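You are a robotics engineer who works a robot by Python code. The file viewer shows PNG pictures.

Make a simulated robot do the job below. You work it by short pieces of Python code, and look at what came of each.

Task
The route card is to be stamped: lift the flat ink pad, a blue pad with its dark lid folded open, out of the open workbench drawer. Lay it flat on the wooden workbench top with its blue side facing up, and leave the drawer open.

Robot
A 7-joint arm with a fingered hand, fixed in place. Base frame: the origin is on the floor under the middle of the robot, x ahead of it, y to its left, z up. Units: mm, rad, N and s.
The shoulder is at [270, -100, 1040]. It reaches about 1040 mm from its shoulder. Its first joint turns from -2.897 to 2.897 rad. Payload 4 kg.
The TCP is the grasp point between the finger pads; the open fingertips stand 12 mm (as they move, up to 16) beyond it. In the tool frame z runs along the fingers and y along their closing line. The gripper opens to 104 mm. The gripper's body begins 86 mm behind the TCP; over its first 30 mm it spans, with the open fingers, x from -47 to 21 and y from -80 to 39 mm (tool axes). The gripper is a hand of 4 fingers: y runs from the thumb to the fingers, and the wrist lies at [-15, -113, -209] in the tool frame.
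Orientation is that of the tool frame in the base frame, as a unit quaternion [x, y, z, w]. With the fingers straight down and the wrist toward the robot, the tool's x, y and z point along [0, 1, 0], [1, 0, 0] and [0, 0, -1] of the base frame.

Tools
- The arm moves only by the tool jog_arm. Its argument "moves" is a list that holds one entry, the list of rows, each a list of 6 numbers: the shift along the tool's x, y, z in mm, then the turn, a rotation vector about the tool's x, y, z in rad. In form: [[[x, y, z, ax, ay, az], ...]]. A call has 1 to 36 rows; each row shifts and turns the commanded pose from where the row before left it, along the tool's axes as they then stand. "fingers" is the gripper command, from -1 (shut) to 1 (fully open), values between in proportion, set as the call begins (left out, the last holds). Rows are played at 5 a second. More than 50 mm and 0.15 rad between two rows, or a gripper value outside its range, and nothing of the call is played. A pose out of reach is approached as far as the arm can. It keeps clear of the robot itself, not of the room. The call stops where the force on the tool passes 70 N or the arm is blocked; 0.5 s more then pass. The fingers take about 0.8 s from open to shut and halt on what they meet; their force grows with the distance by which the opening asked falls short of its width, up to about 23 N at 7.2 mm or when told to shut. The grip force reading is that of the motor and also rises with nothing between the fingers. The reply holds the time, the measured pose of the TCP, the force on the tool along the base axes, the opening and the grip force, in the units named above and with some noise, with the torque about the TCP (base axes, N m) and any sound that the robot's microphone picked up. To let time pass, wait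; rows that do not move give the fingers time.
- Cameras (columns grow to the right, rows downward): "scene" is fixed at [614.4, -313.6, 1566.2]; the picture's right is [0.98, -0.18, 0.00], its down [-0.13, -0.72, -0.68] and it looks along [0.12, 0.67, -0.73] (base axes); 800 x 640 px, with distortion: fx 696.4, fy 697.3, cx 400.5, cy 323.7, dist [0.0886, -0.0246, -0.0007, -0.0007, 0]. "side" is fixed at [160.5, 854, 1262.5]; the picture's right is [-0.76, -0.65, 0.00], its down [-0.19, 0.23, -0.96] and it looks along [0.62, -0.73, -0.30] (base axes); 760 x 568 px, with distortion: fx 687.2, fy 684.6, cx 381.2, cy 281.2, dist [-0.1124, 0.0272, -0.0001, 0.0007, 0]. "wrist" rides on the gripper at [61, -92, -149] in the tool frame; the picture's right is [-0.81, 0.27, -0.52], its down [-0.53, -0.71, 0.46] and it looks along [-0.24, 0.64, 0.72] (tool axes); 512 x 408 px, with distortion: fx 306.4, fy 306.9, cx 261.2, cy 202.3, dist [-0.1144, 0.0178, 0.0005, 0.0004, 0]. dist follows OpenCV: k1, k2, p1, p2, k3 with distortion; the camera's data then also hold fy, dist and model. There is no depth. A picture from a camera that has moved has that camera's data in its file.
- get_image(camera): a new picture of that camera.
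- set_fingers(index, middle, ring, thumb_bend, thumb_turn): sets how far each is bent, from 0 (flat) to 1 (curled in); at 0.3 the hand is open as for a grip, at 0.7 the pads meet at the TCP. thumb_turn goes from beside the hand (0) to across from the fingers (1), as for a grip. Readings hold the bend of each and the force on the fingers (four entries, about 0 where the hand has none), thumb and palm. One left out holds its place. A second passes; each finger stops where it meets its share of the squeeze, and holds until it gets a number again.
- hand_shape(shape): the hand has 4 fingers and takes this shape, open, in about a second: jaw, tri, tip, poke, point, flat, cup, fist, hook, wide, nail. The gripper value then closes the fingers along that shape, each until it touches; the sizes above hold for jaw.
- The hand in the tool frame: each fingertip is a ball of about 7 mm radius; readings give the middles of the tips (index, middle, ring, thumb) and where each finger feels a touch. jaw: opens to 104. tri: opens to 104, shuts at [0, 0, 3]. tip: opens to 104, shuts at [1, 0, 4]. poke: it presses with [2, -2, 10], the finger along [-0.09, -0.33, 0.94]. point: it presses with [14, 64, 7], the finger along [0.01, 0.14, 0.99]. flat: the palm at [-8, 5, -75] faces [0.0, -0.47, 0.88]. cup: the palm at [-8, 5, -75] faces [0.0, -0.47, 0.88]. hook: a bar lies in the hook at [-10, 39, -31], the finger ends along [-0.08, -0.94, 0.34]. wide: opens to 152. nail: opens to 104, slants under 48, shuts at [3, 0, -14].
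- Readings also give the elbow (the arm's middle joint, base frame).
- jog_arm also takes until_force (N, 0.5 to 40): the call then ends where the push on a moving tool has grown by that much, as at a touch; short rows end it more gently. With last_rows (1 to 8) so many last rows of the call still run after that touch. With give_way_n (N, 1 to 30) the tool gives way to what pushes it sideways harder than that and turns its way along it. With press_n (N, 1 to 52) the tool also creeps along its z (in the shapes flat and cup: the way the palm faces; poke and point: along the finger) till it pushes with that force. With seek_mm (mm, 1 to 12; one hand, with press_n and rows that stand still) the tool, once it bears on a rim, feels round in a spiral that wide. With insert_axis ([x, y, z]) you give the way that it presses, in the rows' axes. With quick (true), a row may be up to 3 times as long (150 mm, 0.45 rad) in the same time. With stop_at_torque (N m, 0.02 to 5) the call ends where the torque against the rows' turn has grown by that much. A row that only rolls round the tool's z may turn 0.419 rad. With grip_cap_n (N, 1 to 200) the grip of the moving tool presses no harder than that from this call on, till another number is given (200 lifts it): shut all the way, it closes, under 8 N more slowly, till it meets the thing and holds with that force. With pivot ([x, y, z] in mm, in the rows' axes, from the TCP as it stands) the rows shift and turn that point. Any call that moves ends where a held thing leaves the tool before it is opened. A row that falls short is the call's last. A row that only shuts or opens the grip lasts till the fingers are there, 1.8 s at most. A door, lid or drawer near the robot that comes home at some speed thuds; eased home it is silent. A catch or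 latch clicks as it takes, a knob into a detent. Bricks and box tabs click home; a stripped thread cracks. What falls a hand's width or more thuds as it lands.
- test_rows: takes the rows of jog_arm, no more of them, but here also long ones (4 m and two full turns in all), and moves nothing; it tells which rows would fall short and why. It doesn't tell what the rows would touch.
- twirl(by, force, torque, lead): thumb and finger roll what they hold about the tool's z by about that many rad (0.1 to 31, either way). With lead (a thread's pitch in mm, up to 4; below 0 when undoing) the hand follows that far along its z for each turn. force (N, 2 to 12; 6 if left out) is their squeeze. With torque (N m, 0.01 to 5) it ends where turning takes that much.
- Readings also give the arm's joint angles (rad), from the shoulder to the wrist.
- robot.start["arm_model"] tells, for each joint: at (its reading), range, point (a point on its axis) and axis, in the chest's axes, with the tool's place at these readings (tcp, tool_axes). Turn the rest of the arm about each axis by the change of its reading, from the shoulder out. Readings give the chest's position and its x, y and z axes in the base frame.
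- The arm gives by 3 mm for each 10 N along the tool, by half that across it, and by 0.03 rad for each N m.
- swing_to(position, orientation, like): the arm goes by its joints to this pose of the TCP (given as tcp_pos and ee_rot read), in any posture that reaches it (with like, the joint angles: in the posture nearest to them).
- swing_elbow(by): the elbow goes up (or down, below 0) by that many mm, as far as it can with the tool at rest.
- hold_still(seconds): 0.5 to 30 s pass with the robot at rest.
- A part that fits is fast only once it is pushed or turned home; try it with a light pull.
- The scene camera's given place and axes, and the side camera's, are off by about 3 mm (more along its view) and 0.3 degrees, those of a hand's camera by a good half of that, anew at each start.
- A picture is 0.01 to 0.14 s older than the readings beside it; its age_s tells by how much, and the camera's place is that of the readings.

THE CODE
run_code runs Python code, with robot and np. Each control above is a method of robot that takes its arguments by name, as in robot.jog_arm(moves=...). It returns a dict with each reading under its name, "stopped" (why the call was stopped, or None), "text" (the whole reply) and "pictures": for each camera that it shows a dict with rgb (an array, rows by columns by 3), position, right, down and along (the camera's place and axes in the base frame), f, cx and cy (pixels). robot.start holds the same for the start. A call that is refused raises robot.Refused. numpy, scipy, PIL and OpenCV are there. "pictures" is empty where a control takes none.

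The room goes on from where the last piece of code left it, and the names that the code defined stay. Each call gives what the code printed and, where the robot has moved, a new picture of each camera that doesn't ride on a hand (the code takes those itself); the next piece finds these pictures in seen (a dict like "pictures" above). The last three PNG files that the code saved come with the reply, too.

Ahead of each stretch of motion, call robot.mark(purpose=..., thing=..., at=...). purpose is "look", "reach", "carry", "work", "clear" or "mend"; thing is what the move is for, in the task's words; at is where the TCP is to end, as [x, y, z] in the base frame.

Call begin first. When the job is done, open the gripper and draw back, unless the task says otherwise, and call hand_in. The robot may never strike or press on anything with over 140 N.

Request:
begin()

```text
The code runs in /workdir/runs/start0.
t: 0.0
tcp_pos: [398.1, 460.9, 1128.6]
ee_rot: [0.707, 0.707, -0.001, -0.001]
force: [0.5, -1.0, -0.8]
wrist_torque: [0.0, -0.01, 0.04]
gripper_width: 103.8
gripper_force: 0.1
shape: jaw
bend: [0.3, 0.3, 0.3, 0.3, 0.97]
finger forces: [0.0, 0.0, 0.0, 0.0, 0.0, 0.1]
fingertips: [[6.5, 57.9, 2.1], [-11.3, 59.7, 4.0], [-27.6, 59.0, 0.1], [0.8, -58.1, 1.9]]
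joint angles: [-1.541, 0.335, 0.007, 1.576, -0.681, 1.288, 1.765]
elbow: [272.0, 78.7, 1427.6]
chest position: [270.9, 0.4, 1039.1]
chest axes: [[1.0, -0.0004, -0.0013], [0.0004, 1.0, -0.0004], [0.0013, 0.0004, 1.0]]
at 0 s; pictures: scene, side
```

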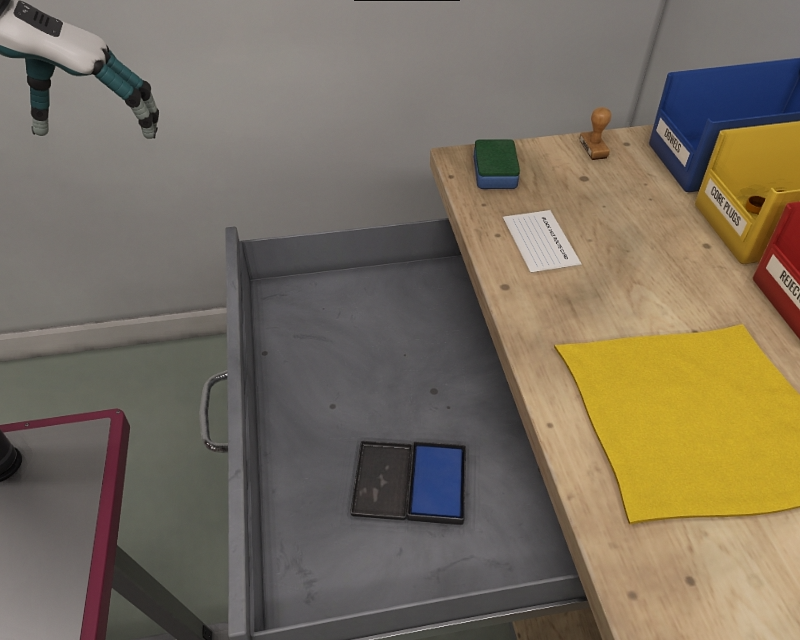

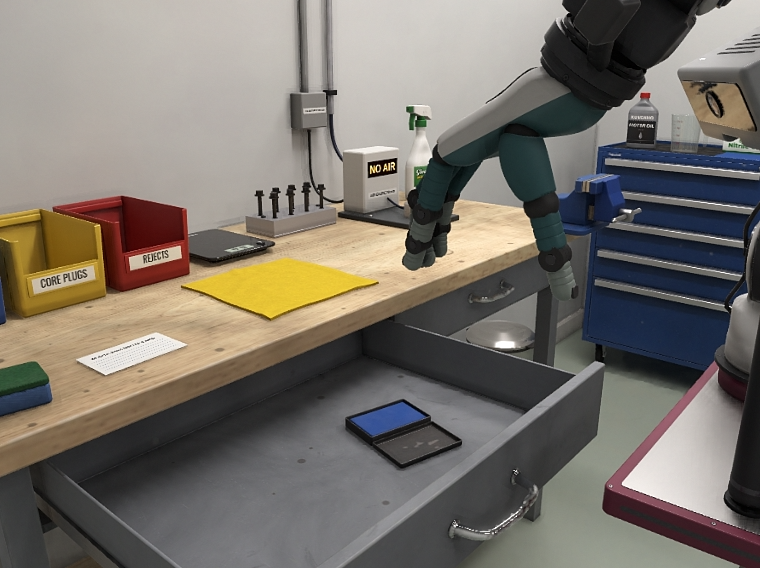

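```python
import numpy as np, cv2, json
from PIL import Image
S=robot.start
print(S.keys())
for k,v in S['pictures'].items():
    print(k,{a:b for a,b in v.items() if a!='rgb'})
print(S['arm_model'])
sc=S['pictures']['scene']['rgb']; sd=S['pictures']['side']['rgb']
def crop(img,x0,y0,x1,y1,s,name):
    im=Image.fromarray(img[y0:y1,x0:x1]).resize(((x1-x0)*s,(y1-y0)*s),Image.BICUBIC); im.save(name)
crop(sc,335,425,485,540,7,'a.png')
crop(sd,335,385,475,480,7,'b.png')
w=robot.get_image(camera='wrist')
print(w.keys(), {a:b for a,b in w['pictures']['wrist'].items() if a!='rgb'})
Image.fromarray(w['pictures']['wrist']['rgb']).save('c.png')
```

```text
dict_keys(['stopped', 'text', 't', 'tcp_pos', 'ee_rot', 'force', 'wrist_torque', 'gripper_width', 'gripper_force', 'shape', 'bend', 'finger forces', 'fingertips', 'joint angles', 'elbow', 'chest position', 'chest axes', 'pictures', 'arm_model'])
scene {'position': array([ 614.4, -313.6, 1566.2]), 'right': array([ 0.984 , -0.1783,  0.    ]), 'down': array([-0.13  , -0.7175, -0.6843]), 'along': array([ 0.122 ,  0.6733, -0.7292]), 'f': 696.4, 'cx': 400.5, 'cy': 323.7, 'fy': 697.3, 'dist': array([ 0.0886, -0.0246, -0.0007, -0.0007,  0.    ]), 'model': 'radial', 'age_s': 0.044}
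wrist {'position': array([ 306.1,  522.7, 1279. ]), 'right': array([ 0.274 , -0.8099,  0.5187]), 'down': array([-0.7131, -0.533 , -0.4555]), 'along': array([ 0.6453, -0.2451, -0.7236]), 'f': 306.4, 'cx': 261.2, 'cy': 202.3, 'fy': 306.9, 'dist': array([-0.1144,  0.0178,  0.0005,  0.0004,  0.    ]), 'model': 'radial', 'age_s': 0.042}
side {'position': array([ 160.5,  854. , 1262.5]), 'right': array([-0.7626, -0.6469,  0.    ]), 'down': array([-0.191 ,  0.2252, -0.9554]), 'along': array([ 0.618 , -0.7286, -0.2953]), 'f': 687.2, 'cx': 381.2, 'cy': 281.2, 'fy': 684.6, 'dist': array([-1.124e-01,  2.720e-02, -1.000e-04,  7.000e-04,  0.000e+00]), 'model': 'radial', 'age_s': 0.016}
{'at': [-1.54165, 0.33545, 0.00663, 1.57673, -0.67981, 1.28735, 1.76488], 'range': [[-2.86234, 2.86234], [-1.46608, 2.05949], [-2.56563, 2.56563], [0.03491, 2.56563], [-2.86234, 2.86234], [-2.00713, 2.00713], [-3.00197, 3.00197]], 'point': [[-1.2, -100.4, -143.0], [-1.3, -100.5, 1.0], [-0.3, -58.7, 121.1], [3.1, 76.7, 388.3], [6.0, 203.4, 385.8], [11.5, 444.3, 300.3], [53.7, 444.4, 244.5]], 'axis': [[0.0013, 0.0004, -1.0], [-0.9996, 0.0292, -0.0013], [0.0084, 0.3286, 0.9444], [-0.9997, 0.023, 0.0009], [0.0214, 0.9423, -0.3342], [-0.7828, -0.1922, -0.5919], [0.6031, 0.0002, -0.7977]], 'slides': [False, False, False, False, False, False, False], 'tcp': [125.3, 459.4, 91.3], 'tool_axes': [[0.0004, 1.0, 0.0006], [1.0, -0.0004, 0.0016], [0.0016, 0.0006, -1.0]]}
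dict_keys(['stopped', 'text', 'taken', 'pictures']) {'position': array([ 306.1,  522.7, 1279. ]), 'right': array([ 0.274 , -0.8099,  0.5187]), 'down': array([-0.7131, -0.533 , -0.4555]), 'along': array([ 0.6453, -0.2451, -0.7236]), 'f': 306.4, 'cx': 261.2, 'cy': 202.3, 'fy': 306.9, 'dist': array([-0.1144,  0.0178,  0.0005,  0.0004,  0.    ]), 'model': 'radial', 'age_s': 0.042}
at 0 s; pictures: a.png, b.png, c.png
```

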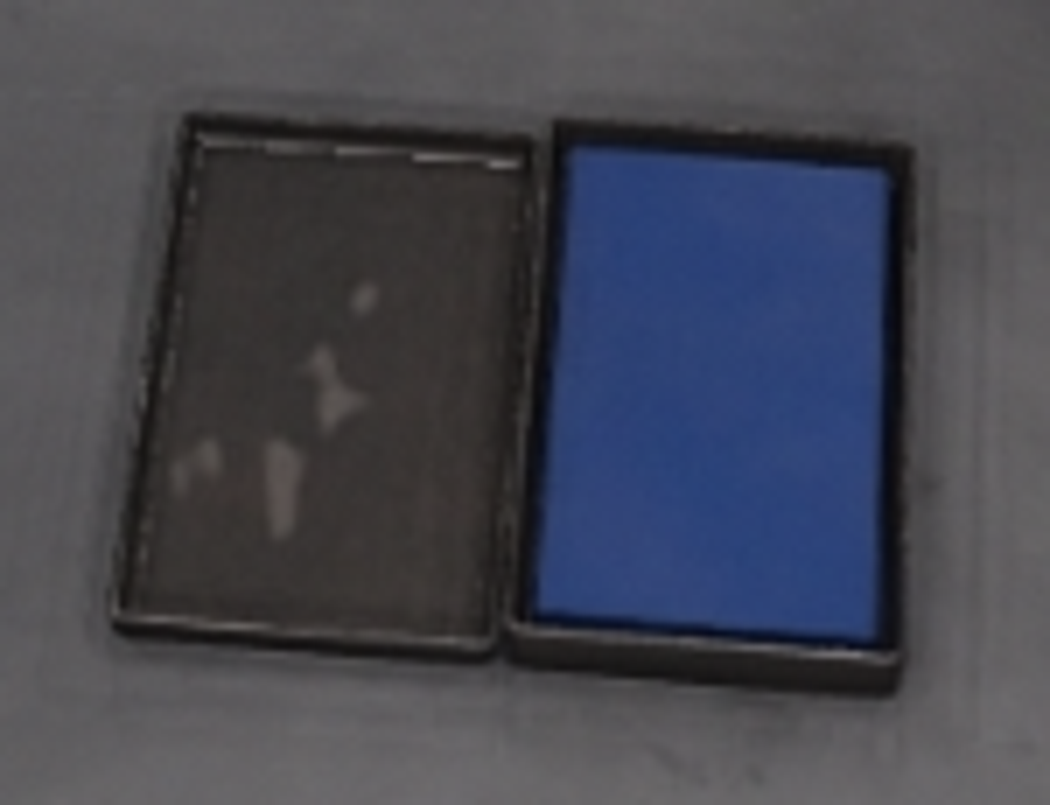

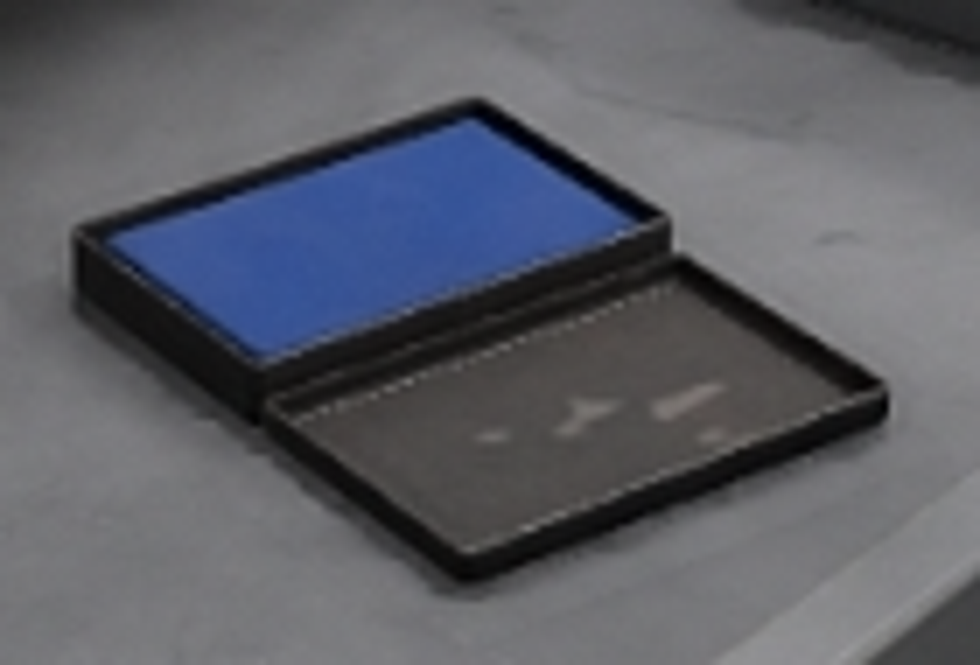

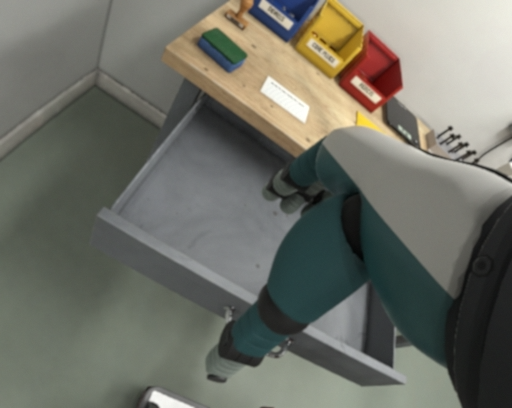

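```python
def ray(c,px):
    K=np.array([[c['f'],0,c['cx']],[0,c['fy'],c['cy']],[0,0,1]])
    u=cv2.undistortPoints(np.array([[px]],float),K,np.array(c['dist'],float))[0,0]
    d=c['right']*u[0]+c['down']*u[1]+c['along']
    return np.array(c['position'],float),d/np.linalg.norm(d)
def tri(*pairs):
    A=np.zeros((3,3));b=np.zeros(3);rs=[]
    for c,px in pairs:
        o,d=ray(c,px);M=np.eye(3)-np.outer(d,d);A+=M;b+=M@o;rs.append((o,M))
    p=np.linalg.solve(A,b)
    return p,[round(float(np.linalg.norm(M@(p-o))),1) for o,M in rs]
def onz(c,px,z):
    o,d=ray(c,px);return o+d*(z-o[2])/d[2]
def proj(c,P):
    P=np.atleast_2d(P).astype(float)-c['position']
    Q=np.stack([P@c['right'],P@c['down'],P@c['along']],1)
    K=np.array([[c['f'],0,c['cx']],[0,c['fy'],c['cy']],[0,0,1]])
    return cv2.projectPoints(Q,np.zeros(3),np.zeros(3),K,np.array(c['dist'],float))[0][:,0]
np.set_printoptions(precision=1,suppress=True)
C1=S['pictures']['scene'];C2=S['pictures']['side'];C3=S['pictures']['wrist']
f1=lambda p:(335+(p[0]+.5)/7-.5,425+(p[1]+.5)/7-.5)
f2=lambda p:(335+(p[0]+.5)/7-.5,385+(p[1]+.5)/7-.5)
pts={'T h+':((555,122),(262,372)),'T x+':((912,147),(78,232)),'T x-':((898,655),(475,98)),'T h-':((510,625),(668,215)),
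'L h+':((535,138),(270,405)),'L h-':((495,640),(685,258)),'L o-':((115,615),(886,388)),'L o+':((185,118),(468,560)),
'B h+':((568,147),(262,357)),'B x+':((890,170),(105,243)),'spot':((365,297),(490,436)),'spot2':((335,400),(590,408))}
P={}
for k,(a,b) in pts.items():
    P[k],e=tri((C1,f1(a)),(C2,f2(b)));print(k,P[k],e)
for k,a,b in [('card1',(503,216),(105,375)),('card2',(550,210),(76,360)),('card3',(581,264),(157,333)),('card4',(531,271),(187,345)),
 ('cloth1',(555,345),(270,318)),('cloth2',(630,522),(378,282)),('cloth3',(743,324),(181,286)),('floorspot',(332,406),(385,502)),('floorspot2',(434,391),(301,461))]:
    print(k,*tri((C1,a),(C2,b)))
Image.fromarray(sc).resize((1600,1280),Image.BICUBIC).save('a.png')
Image.fromarray(sd).resize((1520,1136),Image.BICUBIC).save('b.png')
```

```text
T h+ [726.9 207.  763.7] [0.4, 0.4]
T x+ [794.1 189.  764.4] [0.1, 0.1]
T x- [766.4  86.6 765.5] [0.9, 0.9]
T h- [699.6 104.  766.2] [0.9, 0.9]
L h+ [723.5 208.1 757.7] [0.1, 0.1]
L h- [695.9 105.  758.1] [0.7, 0.7]
L o- [630.5 122.8 758.2] [0.6, 0.6]
L o+ [657.3 225.9 756.6] [0.3, 0.3]
B h+ [729.6 202.1 763.3] [1.0, 1.0]
B x+ [789.1 186.  762.3] [0.1, 0.1]
spot [686.1 182.5 752.9] [0.6, 0.6]
spot2 [676.8 161.4 753.4] [0.6, 0.6]
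card1 [918.9 492.1 902.7] [0.1, 0.1]
card2 [993.7 493.8 901.9] [0.0, 0.0]
card3 [997.  367.6 902.1] [0.0, 0.0]
card4 [923.6 366.1 902.7] [0.3, 0.3]
cloth1 [910.7 226.1 905.9] [1.0, 1.0]
cloth2 [905.4 -16.5 906.5] [0.7, 0.7]
cloth3 [1156.1  218.6  904.7] [0.2, 0.2]
floorspot [625.2 297.9 750. ] [0.7, 0.7]
floorspot2 [775.8 298.9 748.6] [0.3, 0.3]
at 0 s; pictures: a.png, b.png
```

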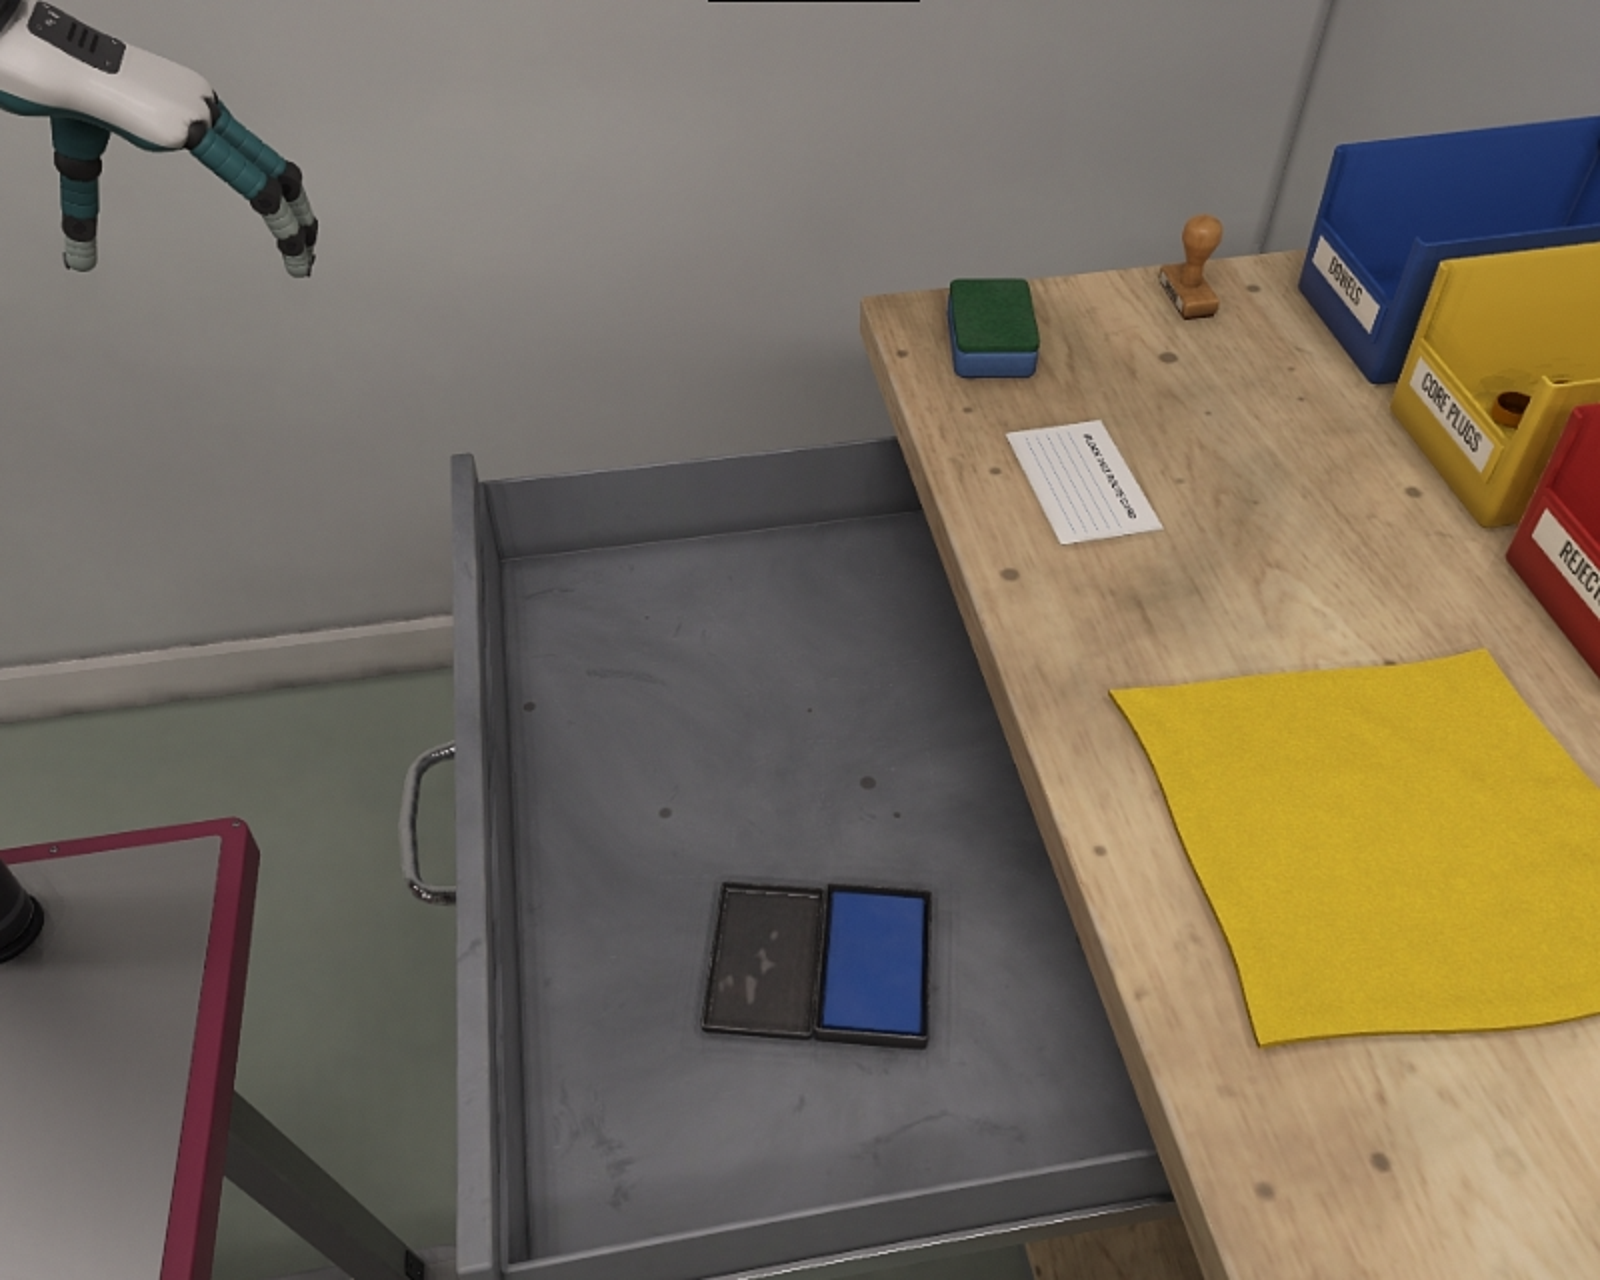

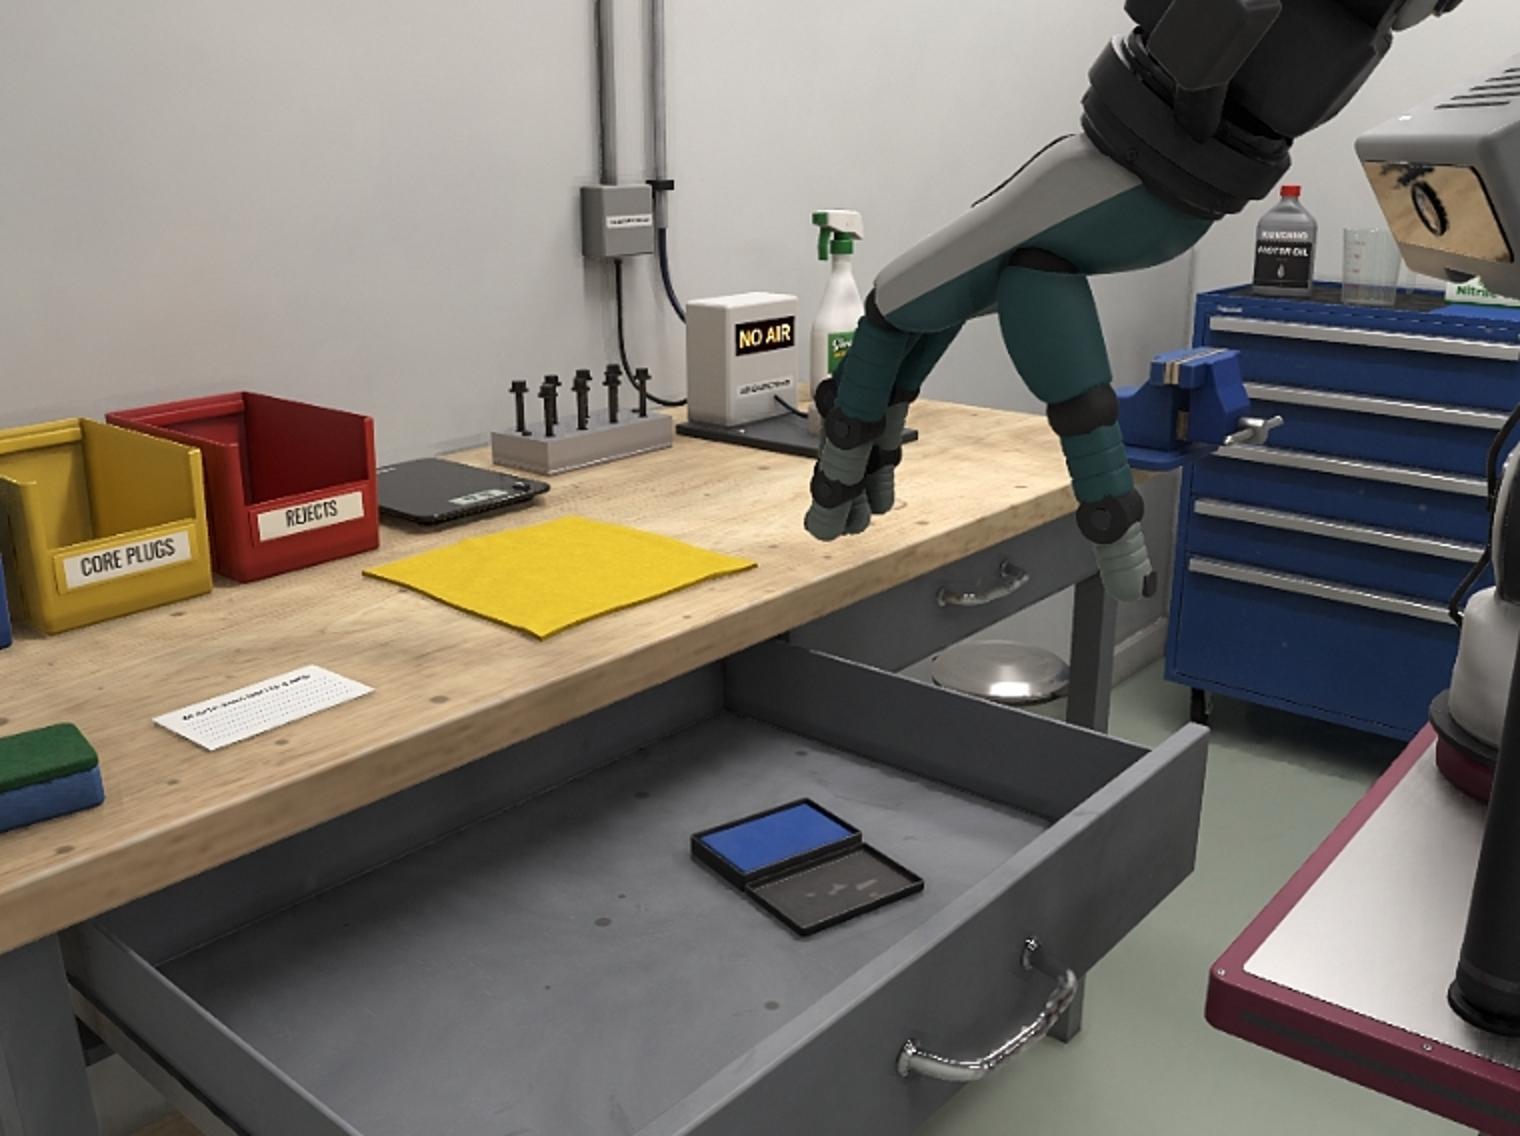

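```python
from scipy.spatial.transform import Rotation as Rot, Slerp
h=lambda p:((p[0]+.5)/2-.5,(p[1]+.5)/2-.5)
print('bench edge',[onz(C1,h(p),902) for p in [(862,298),(1040,745),(1255,1275)]])
print('bench edge side',[onz(C2,h(p),902) for p in [(0,895),(600,660),(1060,490)]])
print('drawer front top corner',tri((C1,h((460,1272))),(C2,h((1207,730)))))
print('side wall/front',tri((C1,h((507,1266))),(C2,h((1150,750)))))
print('scene bottom',[onz(C1,p,902) for p in [(640,639),(720,639),(799,639)]])
for n,p in dict(scale1=(420,528),scale2=(548,493),bolts=(545,477),bolts2=(672,447),base1=(680,435),base2=(917,440),base3=(810,457),vise=(1130,472)).items(): print(n,onz(C2,h(p),902))
# fingertips in the fixed cameras
R0=Rot.from_quat(S['ee_rot']);p0=np.array(S['tcp_pos'])
tips=R0.apply(np.array(S['fingertips']))+p0
print(tips,proj(C1,tips)*2,proj(C2,tips)*2)
T=np.array([P[k] for k in ['T h+','T x+','T x-','T h-']]);tc=T.mean(0)
ey=(P['T h+']-P['T h-'])+(P['T x+']-P['T x-'])+(P['L o+']-P['L o-']);ey[2]=0;ey/=np.linalg.norm(ey)
ex=np.cross(ey,[0,0,-1.]);print(tc,ey.round(3).tolist(),np.degrees(np.arctan2(ey[1],ey[0])))
def Ryaw(deg):
    y=np.array([np.cos(np.radians(deg)),np.sin(np.radians(deg)),0]);z=np.array([0,0,-1.])
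    return Rot.from_matrix(np.stack([np.cross(y,z),y,z],1))
def rows_from(p,R,poses):
    out=[]
    for q,Q in poses:
        out.append([*map(float,R.inv().apply(q-p)),*map(float,(R.inv()*Q).as_rotvec())]);p,R=q,Q
    return out
def bez(ctrl,Ra,Rb,n,ease=True,r0=0.,r1=1.):
    ctrl=np.array(ctrl,float);ts=np.linspace(0,1,400);from math import comb
    m=len(ctrl)-1;B=sum(comb(m,i)*((1-ts)**(m-i)*ts**i)[:,None]*ctrl[i] for i in range(m+1))
    s=np.r_[0,np.cumsum(np.linalg.norm(np.diff(B,axis=0),axis=1))];s/=s[-1]
    u=np.arange(1,n+1)/n
    if ease:u=0.45*u+0.55*(3*u*u-2*u**3)
    sl=Slerp([0,1],Rot.concatenate([Ra,Rb]))
    return [(np.array([np.interp(a,s,B[:,k]) for k in range(3)]),sl(float(np.clip((a-r0)/(r1-r0),0,1)))) for a in u]
yaw=np.degrees(np.arctan2(ey[1],ey[0]));Rg=Ryaw(yaw)
g=tc+ex*17;g[2]=761;print('grasp',g)
pre=g+[0,0,70]
path=bez([p0,[600,330,1100],[g[0],g[1],1010],pre],R0,Rg,17,r1=0.9)
rows=rows_from(p0,R0,path)
print(np.linalg.norm(np.array(rows)[:,:3],axis=1),np.abs(np.array(rows)[:,3:]).max())
full=path+[(g,Rg),(g+[0,0,200],Rg),(np.array([975,-125,960.]),Rg),(np.array([975,-125,912.]),Rg)]
print(robot.test_rows(moves=[rows_from(p0,R0,full)])['text'])
```

```text
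bench edge [array([848.6, 690.7, 902. ]), array([854.7, 193.5, 902. ]), array([ 858.3, -119.6,  902. ])]
bench edge side [array([839.4, 654.8, 902. ]), array([850.3, 223. , 902. ]), array([ 843.4, -447. ,  902. ])]
drawer front top corner (array([497. , -37.6, 858.6]), [0.4, 0.4])
side wall/front (array([524.7, -27.2, 836.9]), [9.4, 9.4])
scene bottom [array([ 868.9, -122.8,  902. ]), array([ 939.2, -134. ,  902. ]), array([1007.8, -144.6,  902. ])]
scale1 [1245.1   92.8  902. ]
scale2 [1254.2  -80.5  902. ]
bolts [1312.4 -126.9  902. ]
bolts2 [1312.2 -331.6  902. ]
base1 [1354.3 -390.   902. ]
base2 [1106.7 -560.6  902. ]
base3 [1148.5 -397.1  902. ]
vise [ 823.5 -576.1  902. ]
[[ 456.   467.4 1126.3]
 [ 457.8  449.6 1124.4]
 [ 457.1  433.3 1128.3]
 [ 340.   461.7 1126.9]] [[294.7 237.2]
 [297.2 256.4]
 [292.5 265.8]
 [ 78.4 257.4]] [[ 829.8  526. ]
 [ 854.7  520.4]
 [ 881.6  502.4]
 [1127.5  584. ]]
[746.8 146.7 765. ] [0.256, 0.967, 0.0] 75.15330931035456
grasp [730.3 151.  761. ]
[19.  24.9 30.1 34.5 38.1 40.9 42.8 44.  44.4 44.  42.8 40.8 38.  34.4
 30.1 24.9 18.9] 0.10922440309605831
every row is in reach
fingertips at the last pose, as now bent (base frame): [[984.0, -69.0, 912.0], [1000.0, -72.0, 911.0], [1017.0, -76.0, 915.0], [959.0, -183.0, 913.0]]
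at 0 s; pictures: scene, side
```

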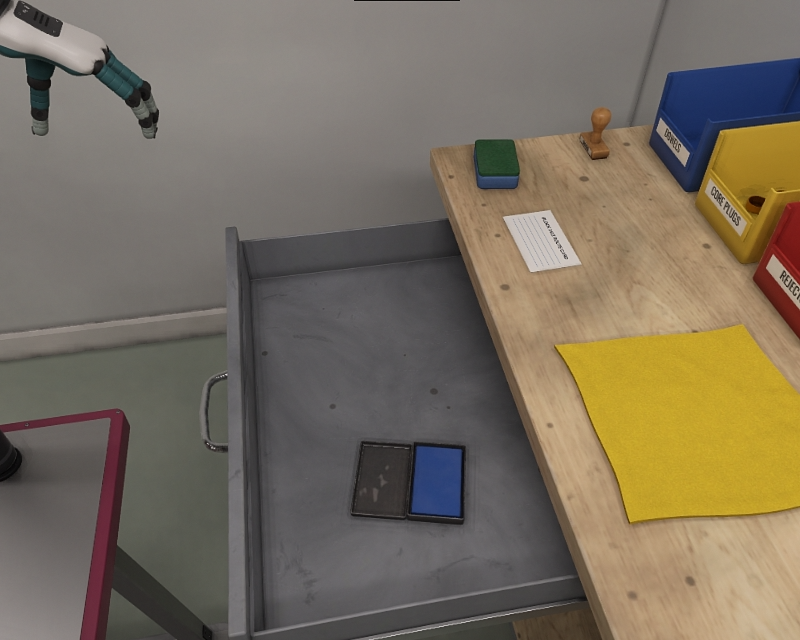

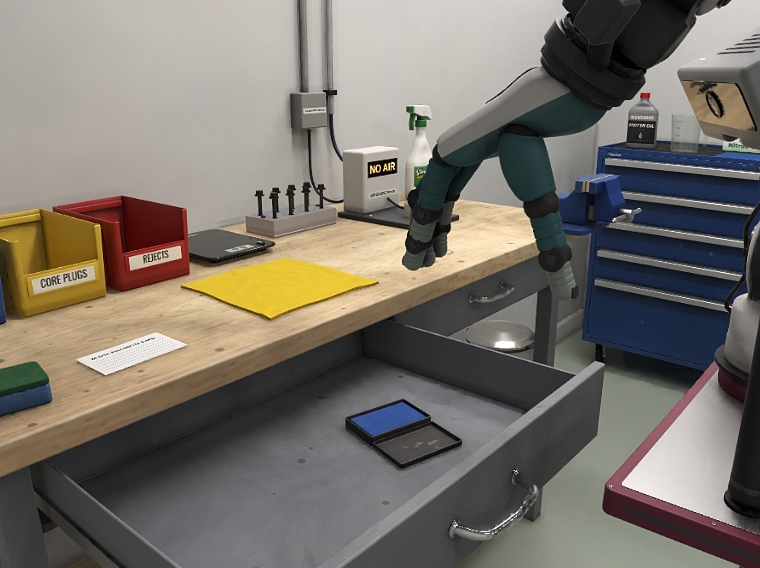

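```python
robot.mark(purpose='reach',thing='ink pad',at=[float(x) for x in g])
r=robot.hand_shape(shape='wide');print(r['text'])
r=robot.jog_arm(moves=[rows],fingers=0.68);print(r['text'])
cmd=(pre.copy(),Rg)
W=robot.get_image(camera='wrist')['pictures']['wrist']
def overlay(c,pts,name,s=3,box=None):
    im=cv2.resize(c['rgb'],None,fx=s,fy=s,interpolation=cv2.INTER_CUBIC)
    for q in proj(c,np.array(pts)):
        cv2.circle(im,(int(round((q[0]+.5)*s-.5)),int(round((q[1]+.5)*s-.5))),3,(255,0,0),-1)
    if box: im=im[box[1]*s:box[3]*s,box[0]*s:box[2]*s]
    Image.fromarray(im).save(name)
def tipsof(r): return Rot.from_quat(r['ee_rot']).apply(np.array(r['fingertips']))+np.array(r['tcp_pos'])
overlay(W,[P[k] for k in list(P)[:8]]+list(tipsof(r)),'c.png')
print(tipsof(r))
```

```text
t: 0.9
tcp_pos: [397.8, 460.8, 1128.4]
ee_rot: [0.707, 0.707, -0.001, -0.001]
force: [-0.2, 0.6, 0.1]
wrist_torque: [0.0, -0.02, 0.05]
gripper_width: 149.5
gripper_force: 0.0
shape: wide
bend: [0.14, 0.17, 0.16, 0.0, 1.0]
finger forces: [0.0, 0.0, 0.0, 0.0, 0.0, 0.1]
fingertips: [[5.6, 82.3, -12.5], [-10.6, 81.1, -11.3], [-28.2, 79.1, -14.0], [0.2, -83.2, -14.1]]
joint angles: [-1.541, 0.335, 0.007, 1.578, -0.679, 1.286, 1.765]
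elbow: [272.0, 78.7, 1427.6]
chest position: [270.9, 0.6, 1039.1]
chest axes: [[1.0, 0.0, -0.0013], [0.0, 1.0, -0.0004], [0.0013, 0.0004, 1.0]]
t: 5.5
tcp_pos: [730.5, 148.9, 832.7]
ee_rot: [0.129, 0.992, -0.001, -0.001]
force: [0.5, 0.9, 1.0]
wrist_torque: [0.0, -0.04, 0.02]
gripper_width: 127.3
gripper_force: 0.1
shape: wide
bend: [0.23, 0.23, 0.22, 0.0, 1.0]
finger forces: [0.1, 0.0, 0.0, 0.1, 0.1, 0.0]
fingertips: [[5.9, 71.3, -4.4], [-10.4, 71.0, -2.3], [-27.2, 71.8, -7.1], [0.0, -71.0, -4.7]]
joint angles: [0.246, 0.717, 0.682, 2.114, 0.902, 0.166, -1.955]
elbow: [567.7, -148.6, 1338.5]
joints allow a turn about the tool's z of: [6.283, -3.142]
chest position: [272.5, -1.8, 1038.7]
chest axes: [[1.0, 0.0, -0.0018], [0.0, 1.0, 0.0006], [0.0018, -0.0006, 1.0]]
[[743.  219.3 837. ]
 [758.7 214.9 834.8]
 [775.2 211.4 839.6]
 [712.4  80.3 837.6]]
at 6 s; pictures: scene, side, c.png
```

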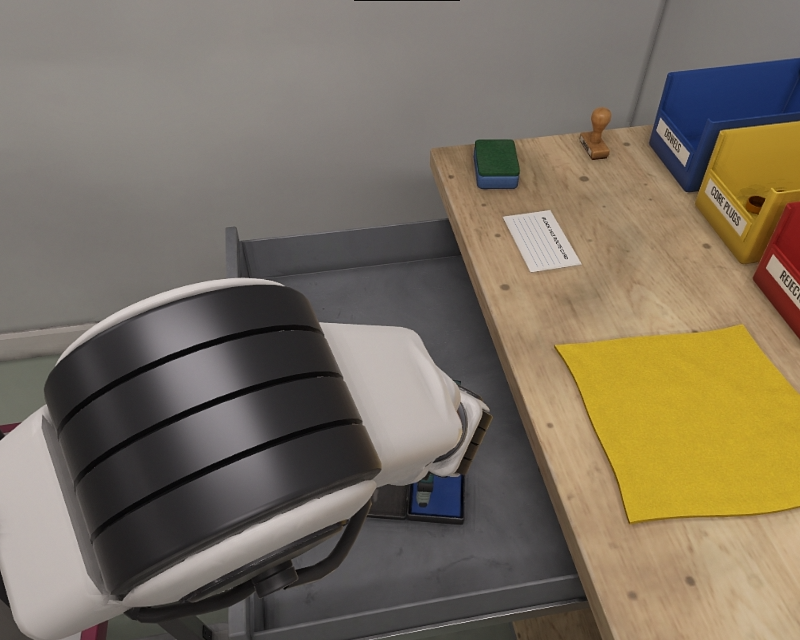

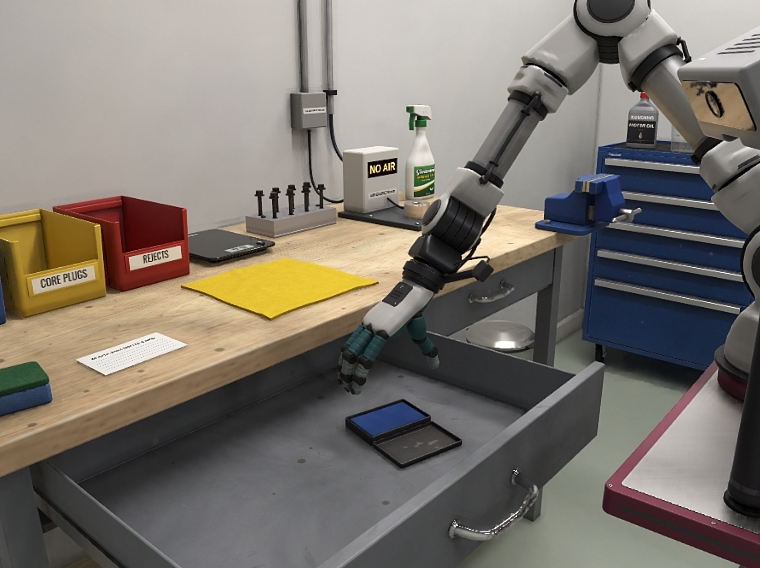

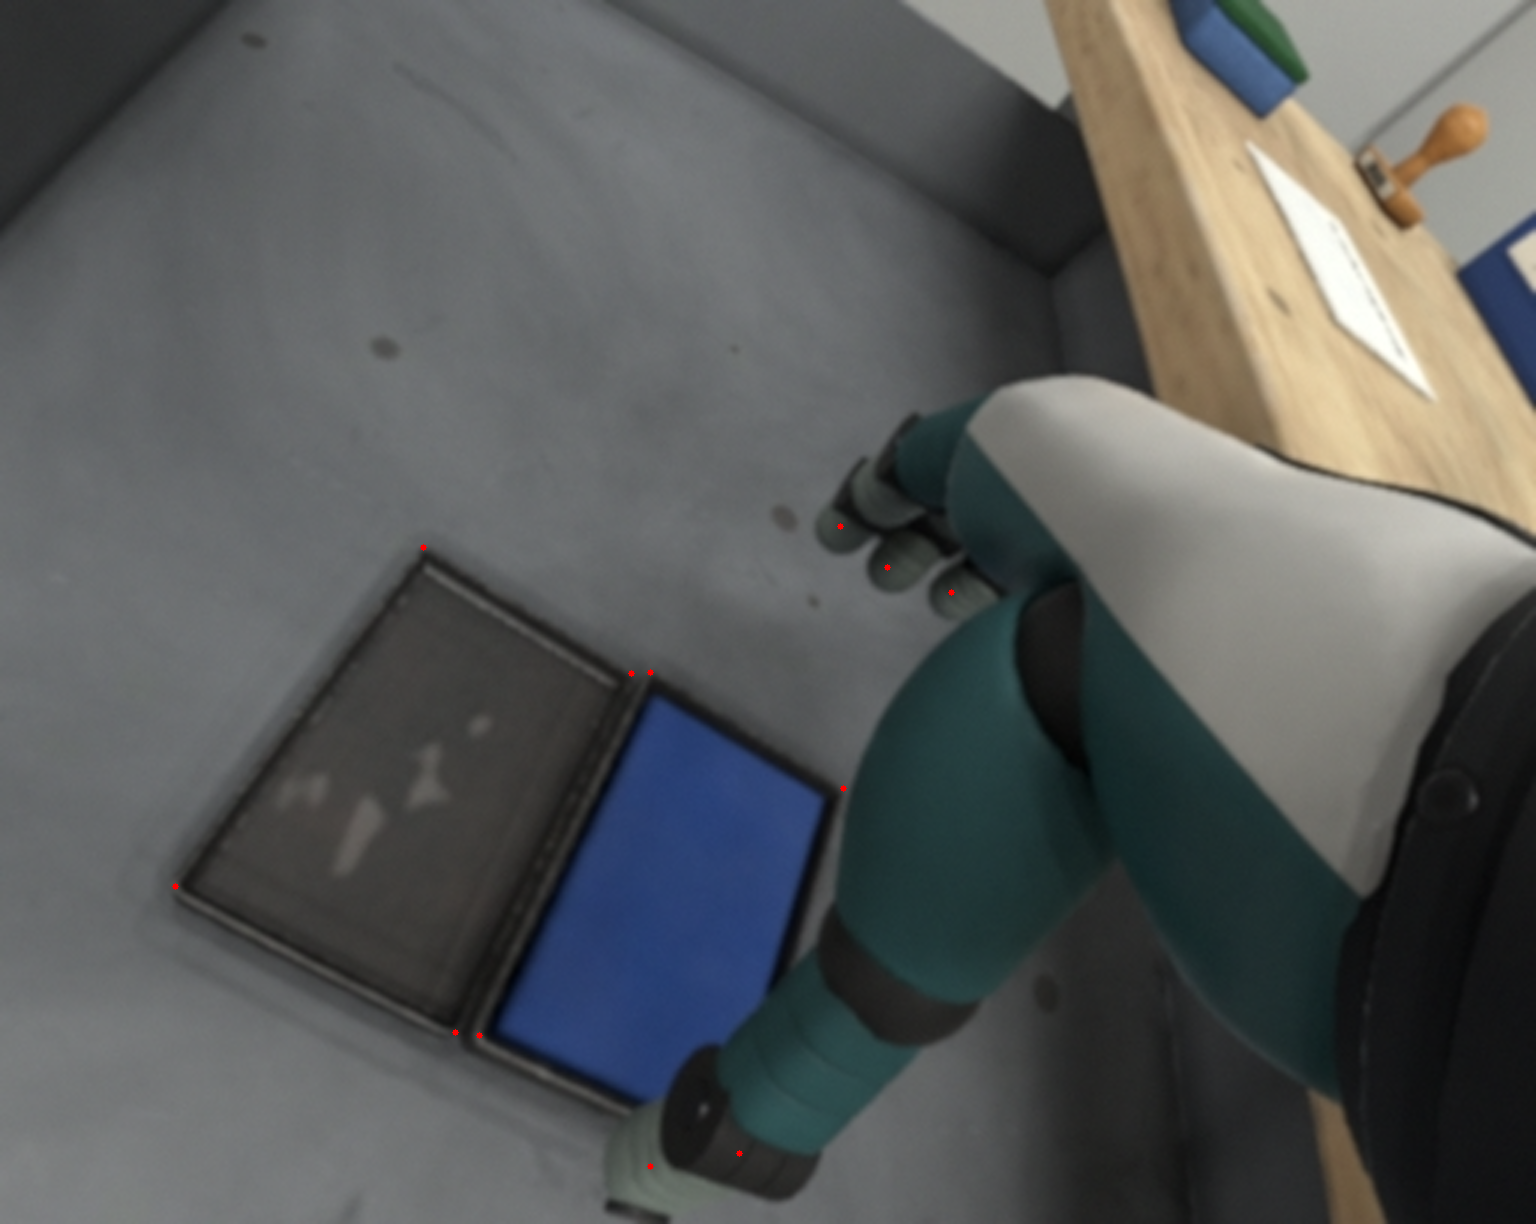

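```python
f3=lambda p:((p[0]+.5)/3-.5,(p[1]+.5)/3-.5)
wp={'T h+':(652,676),'T x+':(843,792),'T h-':(476,1040),'L h-':(456,1034),'L o-':(177,893),'L o+':(424,552),'B h+':(657,695),'B x+':(826,797),'spot':(481,724),'spot2':(428,793)}
for k,v in wp.items():
    a,b=pts[k]
    print(k,P[k],*tri((C1,f1(a)),(C2,f2(b)),(W,f3(v))),'| side+wrist',*tri((C2,f2(b)),(W,f3(v))))
for a,b,c in [(h((665,813)),h((772,1005)),(385,348)),(h((868,783)),h((603,922)),(785,518)),(h((897,815)),h((622,896)),(814,601))]:
    print(*tri((C1,a),(C2,b),(W,f3(c))),*tri((C2,b),(W,f3(c))),*tri((C1,a),(W,f3(c))))
print(W['position'])
overlay(seen['side'],list(tipsof(r)),'b.png',s=7,box=(320,320,470,480))
```

```text
T h+ [726.9 207.  763.7] [727.4 206.5 763.5] [0.7, 0.5, 0.7] | side+wrist [727.7 206.  763. ] [0.3, 0.3]
T x+ [794.1 189.  764.4] [794.3 188.5 764.2] [0.6, 0.3, 0.7] | side+wrist [794.8 188.2 763.7] [0.3, 0.3]
T h- [699.6 104.  766.2] [699.5 103.6 766.1] [0.6, 1.2, 0.7] | side+wrist [699.9 103.5 765.9] [0.9, 0.9]
L h- [695.9 105.  758.1] [696.  104.8 758.1] [0.7, 0.7, 0.3] | side+wrist [696.  104.4 757.7] [0.4, 0.4]
L o- [630.5 122.8 758.2] [630.9 122.2 757.9] [1.0, 0.6, 0.8] | side+wrist [631.6 121.8 757.5] [0.3, 0.3]
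L o+ [657.3 225.9 756.6] [657.7 225.4 756.2] [0.8, 0.4, 0.8] | side+wrist [658.3 224.9 755.8] [0.2, 0.2]
B h+ [729.6 202.1 763.3] [730.  201.5 763.1] [1.3, 1.0, 0.8] | side+wrist [731.  201.2 762.7] [0.4, 0.4]
B x+ [789.1 186.  762.3] [789.2 185.8 762.2] [0.3, 0.1, 0.3] | side+wrist [789.5 185.6 762. ] [0.1, 0.1]
spot [686.1 182.5 752.9] [686.1 182.1 752.7] [0.6, 0.8, 0.5] | side+wrist [686.6 182.  752.5] [0.5, 0.5]
spot2 [676.8 161.4 753.4] [677.2 160.5 753. ] [1.1, 0.8, 1.1] | side+wrist [678.  159.9 752.3] [0.5, 0.5]
[625.4 297.1 749.3] [0.5, 0.1, 0.5] [625.8 296.9 749.2] [0.0, 0.0] [625.1 301.5 744.1] [0.2, 0.2]
[775.6 298.2 748.5] [0.5, 0.6, 0.5] [776.1 298.1 748.3] [0.4, 0.4] [775.2 297.5 749.1] [0.4, 0.4]
[790.  266.  748.9] [0.4, 0.6, 0.5] [790.4 265.8 748.7] [0.5, 0.5] [789.5 265.4 749.3] [0.3, 0.3]
[648.5  76.9 983.4]
at 6 s; pictures: b.png
```

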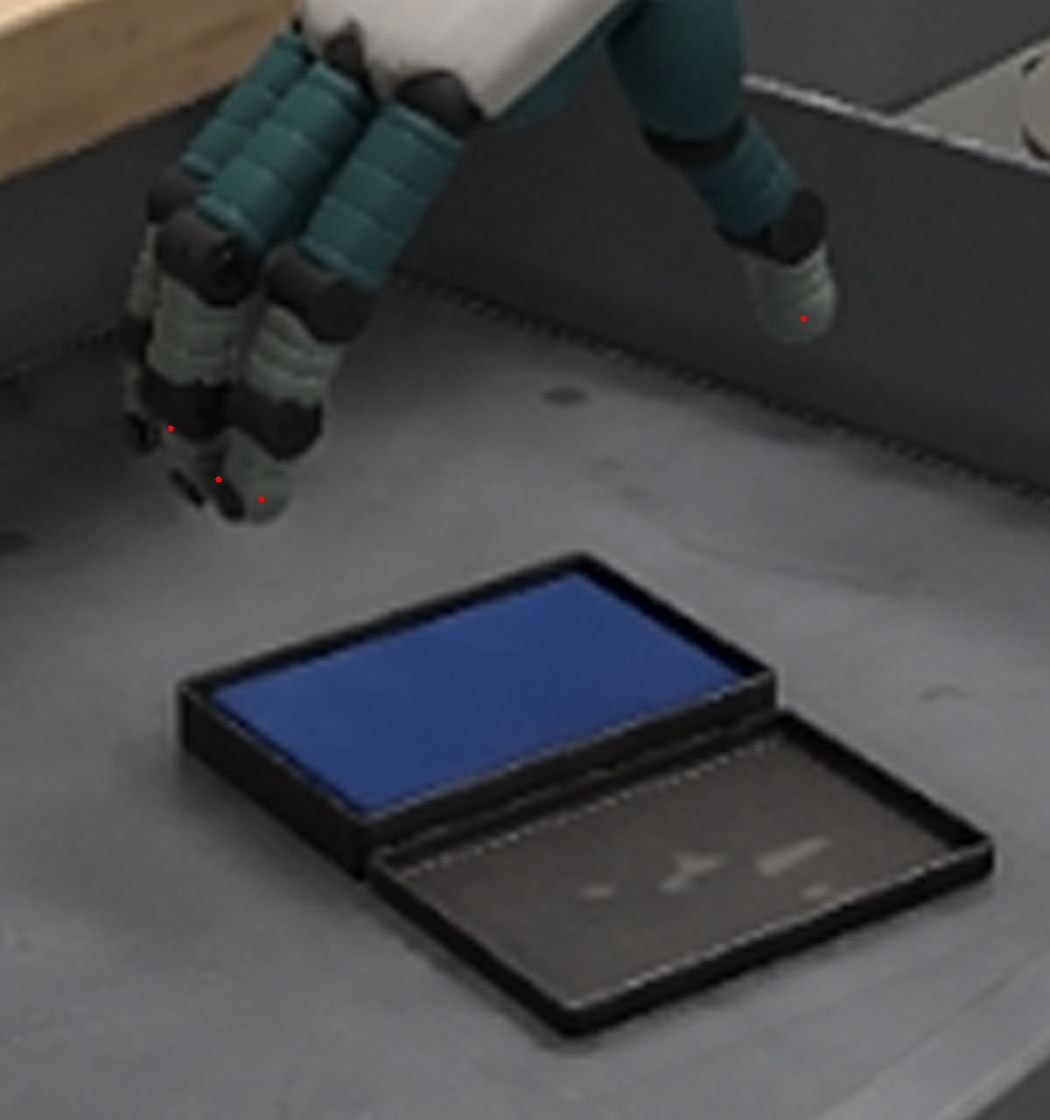

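```python
def pose(r): return np.array(r['tcp_pos']),Rot.from_quat(r['ee_rot'])
g=np.array([730.2,150.5,760.5])
robot.mark(purpose='reach',thing='ink pad',at=g.tolist())
p,R=pose(r)
path=bez([p,g],Rg,Rg,5)
r=robot.jog_arm(moves=[rows_from(p,Rg,path)],fingers=0.62);print(r['text'])
W=robot.get_image(camera='wrist')['pictures']['wrist']
overlay(W,[P[k] for k in list(P)[:8]]+list(tipsof(r)),'c.png')
print(tipsof(r))
overlay(robot.get_image(camera='side')['pictures']['side'],list(tipsof(r)),'b.png',s=7,box=(320,340,470,480))
```

```text
t: 6.9
tcp_pos: [730.1, 151.7, 761.5]
ee_rot: [0.13, 0.991, -0.001, -0.001]
force: [-0.7, -0.9, 0.1]
wrist_torque: [-0.04, -0.01, 0.02]
gripper_width: 122.4
gripper_force: 0.0
shape: wide
bend: [0.26, 0.25, 0.24, 0.02, 0.98]
finger forces: [0.0, 0.0, 0.0, 0.0, 0.0, 0.1]
fingertips: [[6.3, 67.7, -2.9], [-11.4, 69.2, -1.7], [-28.3, 69.0, -5.8], [-0.4, -68.5, -3.1]]
joint angles: [0.316, 0.951, 0.777, 2.098, 0.836, -0.021, -2.03]
elbow: [621.7, -185.7, 1264.4]
joints allow a turn about the tool's z of: [6.109, -3.316]
chest position: [272.6, -2.0, 1038.7]
chest axes: [[1.0, 0.0, -0.0019], [0.0, 1.0, 0.0008], [0.0019, -0.0008, 1.0]]
[[741.5 218.7 764.3]
 [759.  215.6 763. ]
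 [775.3 211.1 767.1]
 [712.8  85.4 764.8]]
at 7 s; pictures: scene, side, c.png, b.png
```

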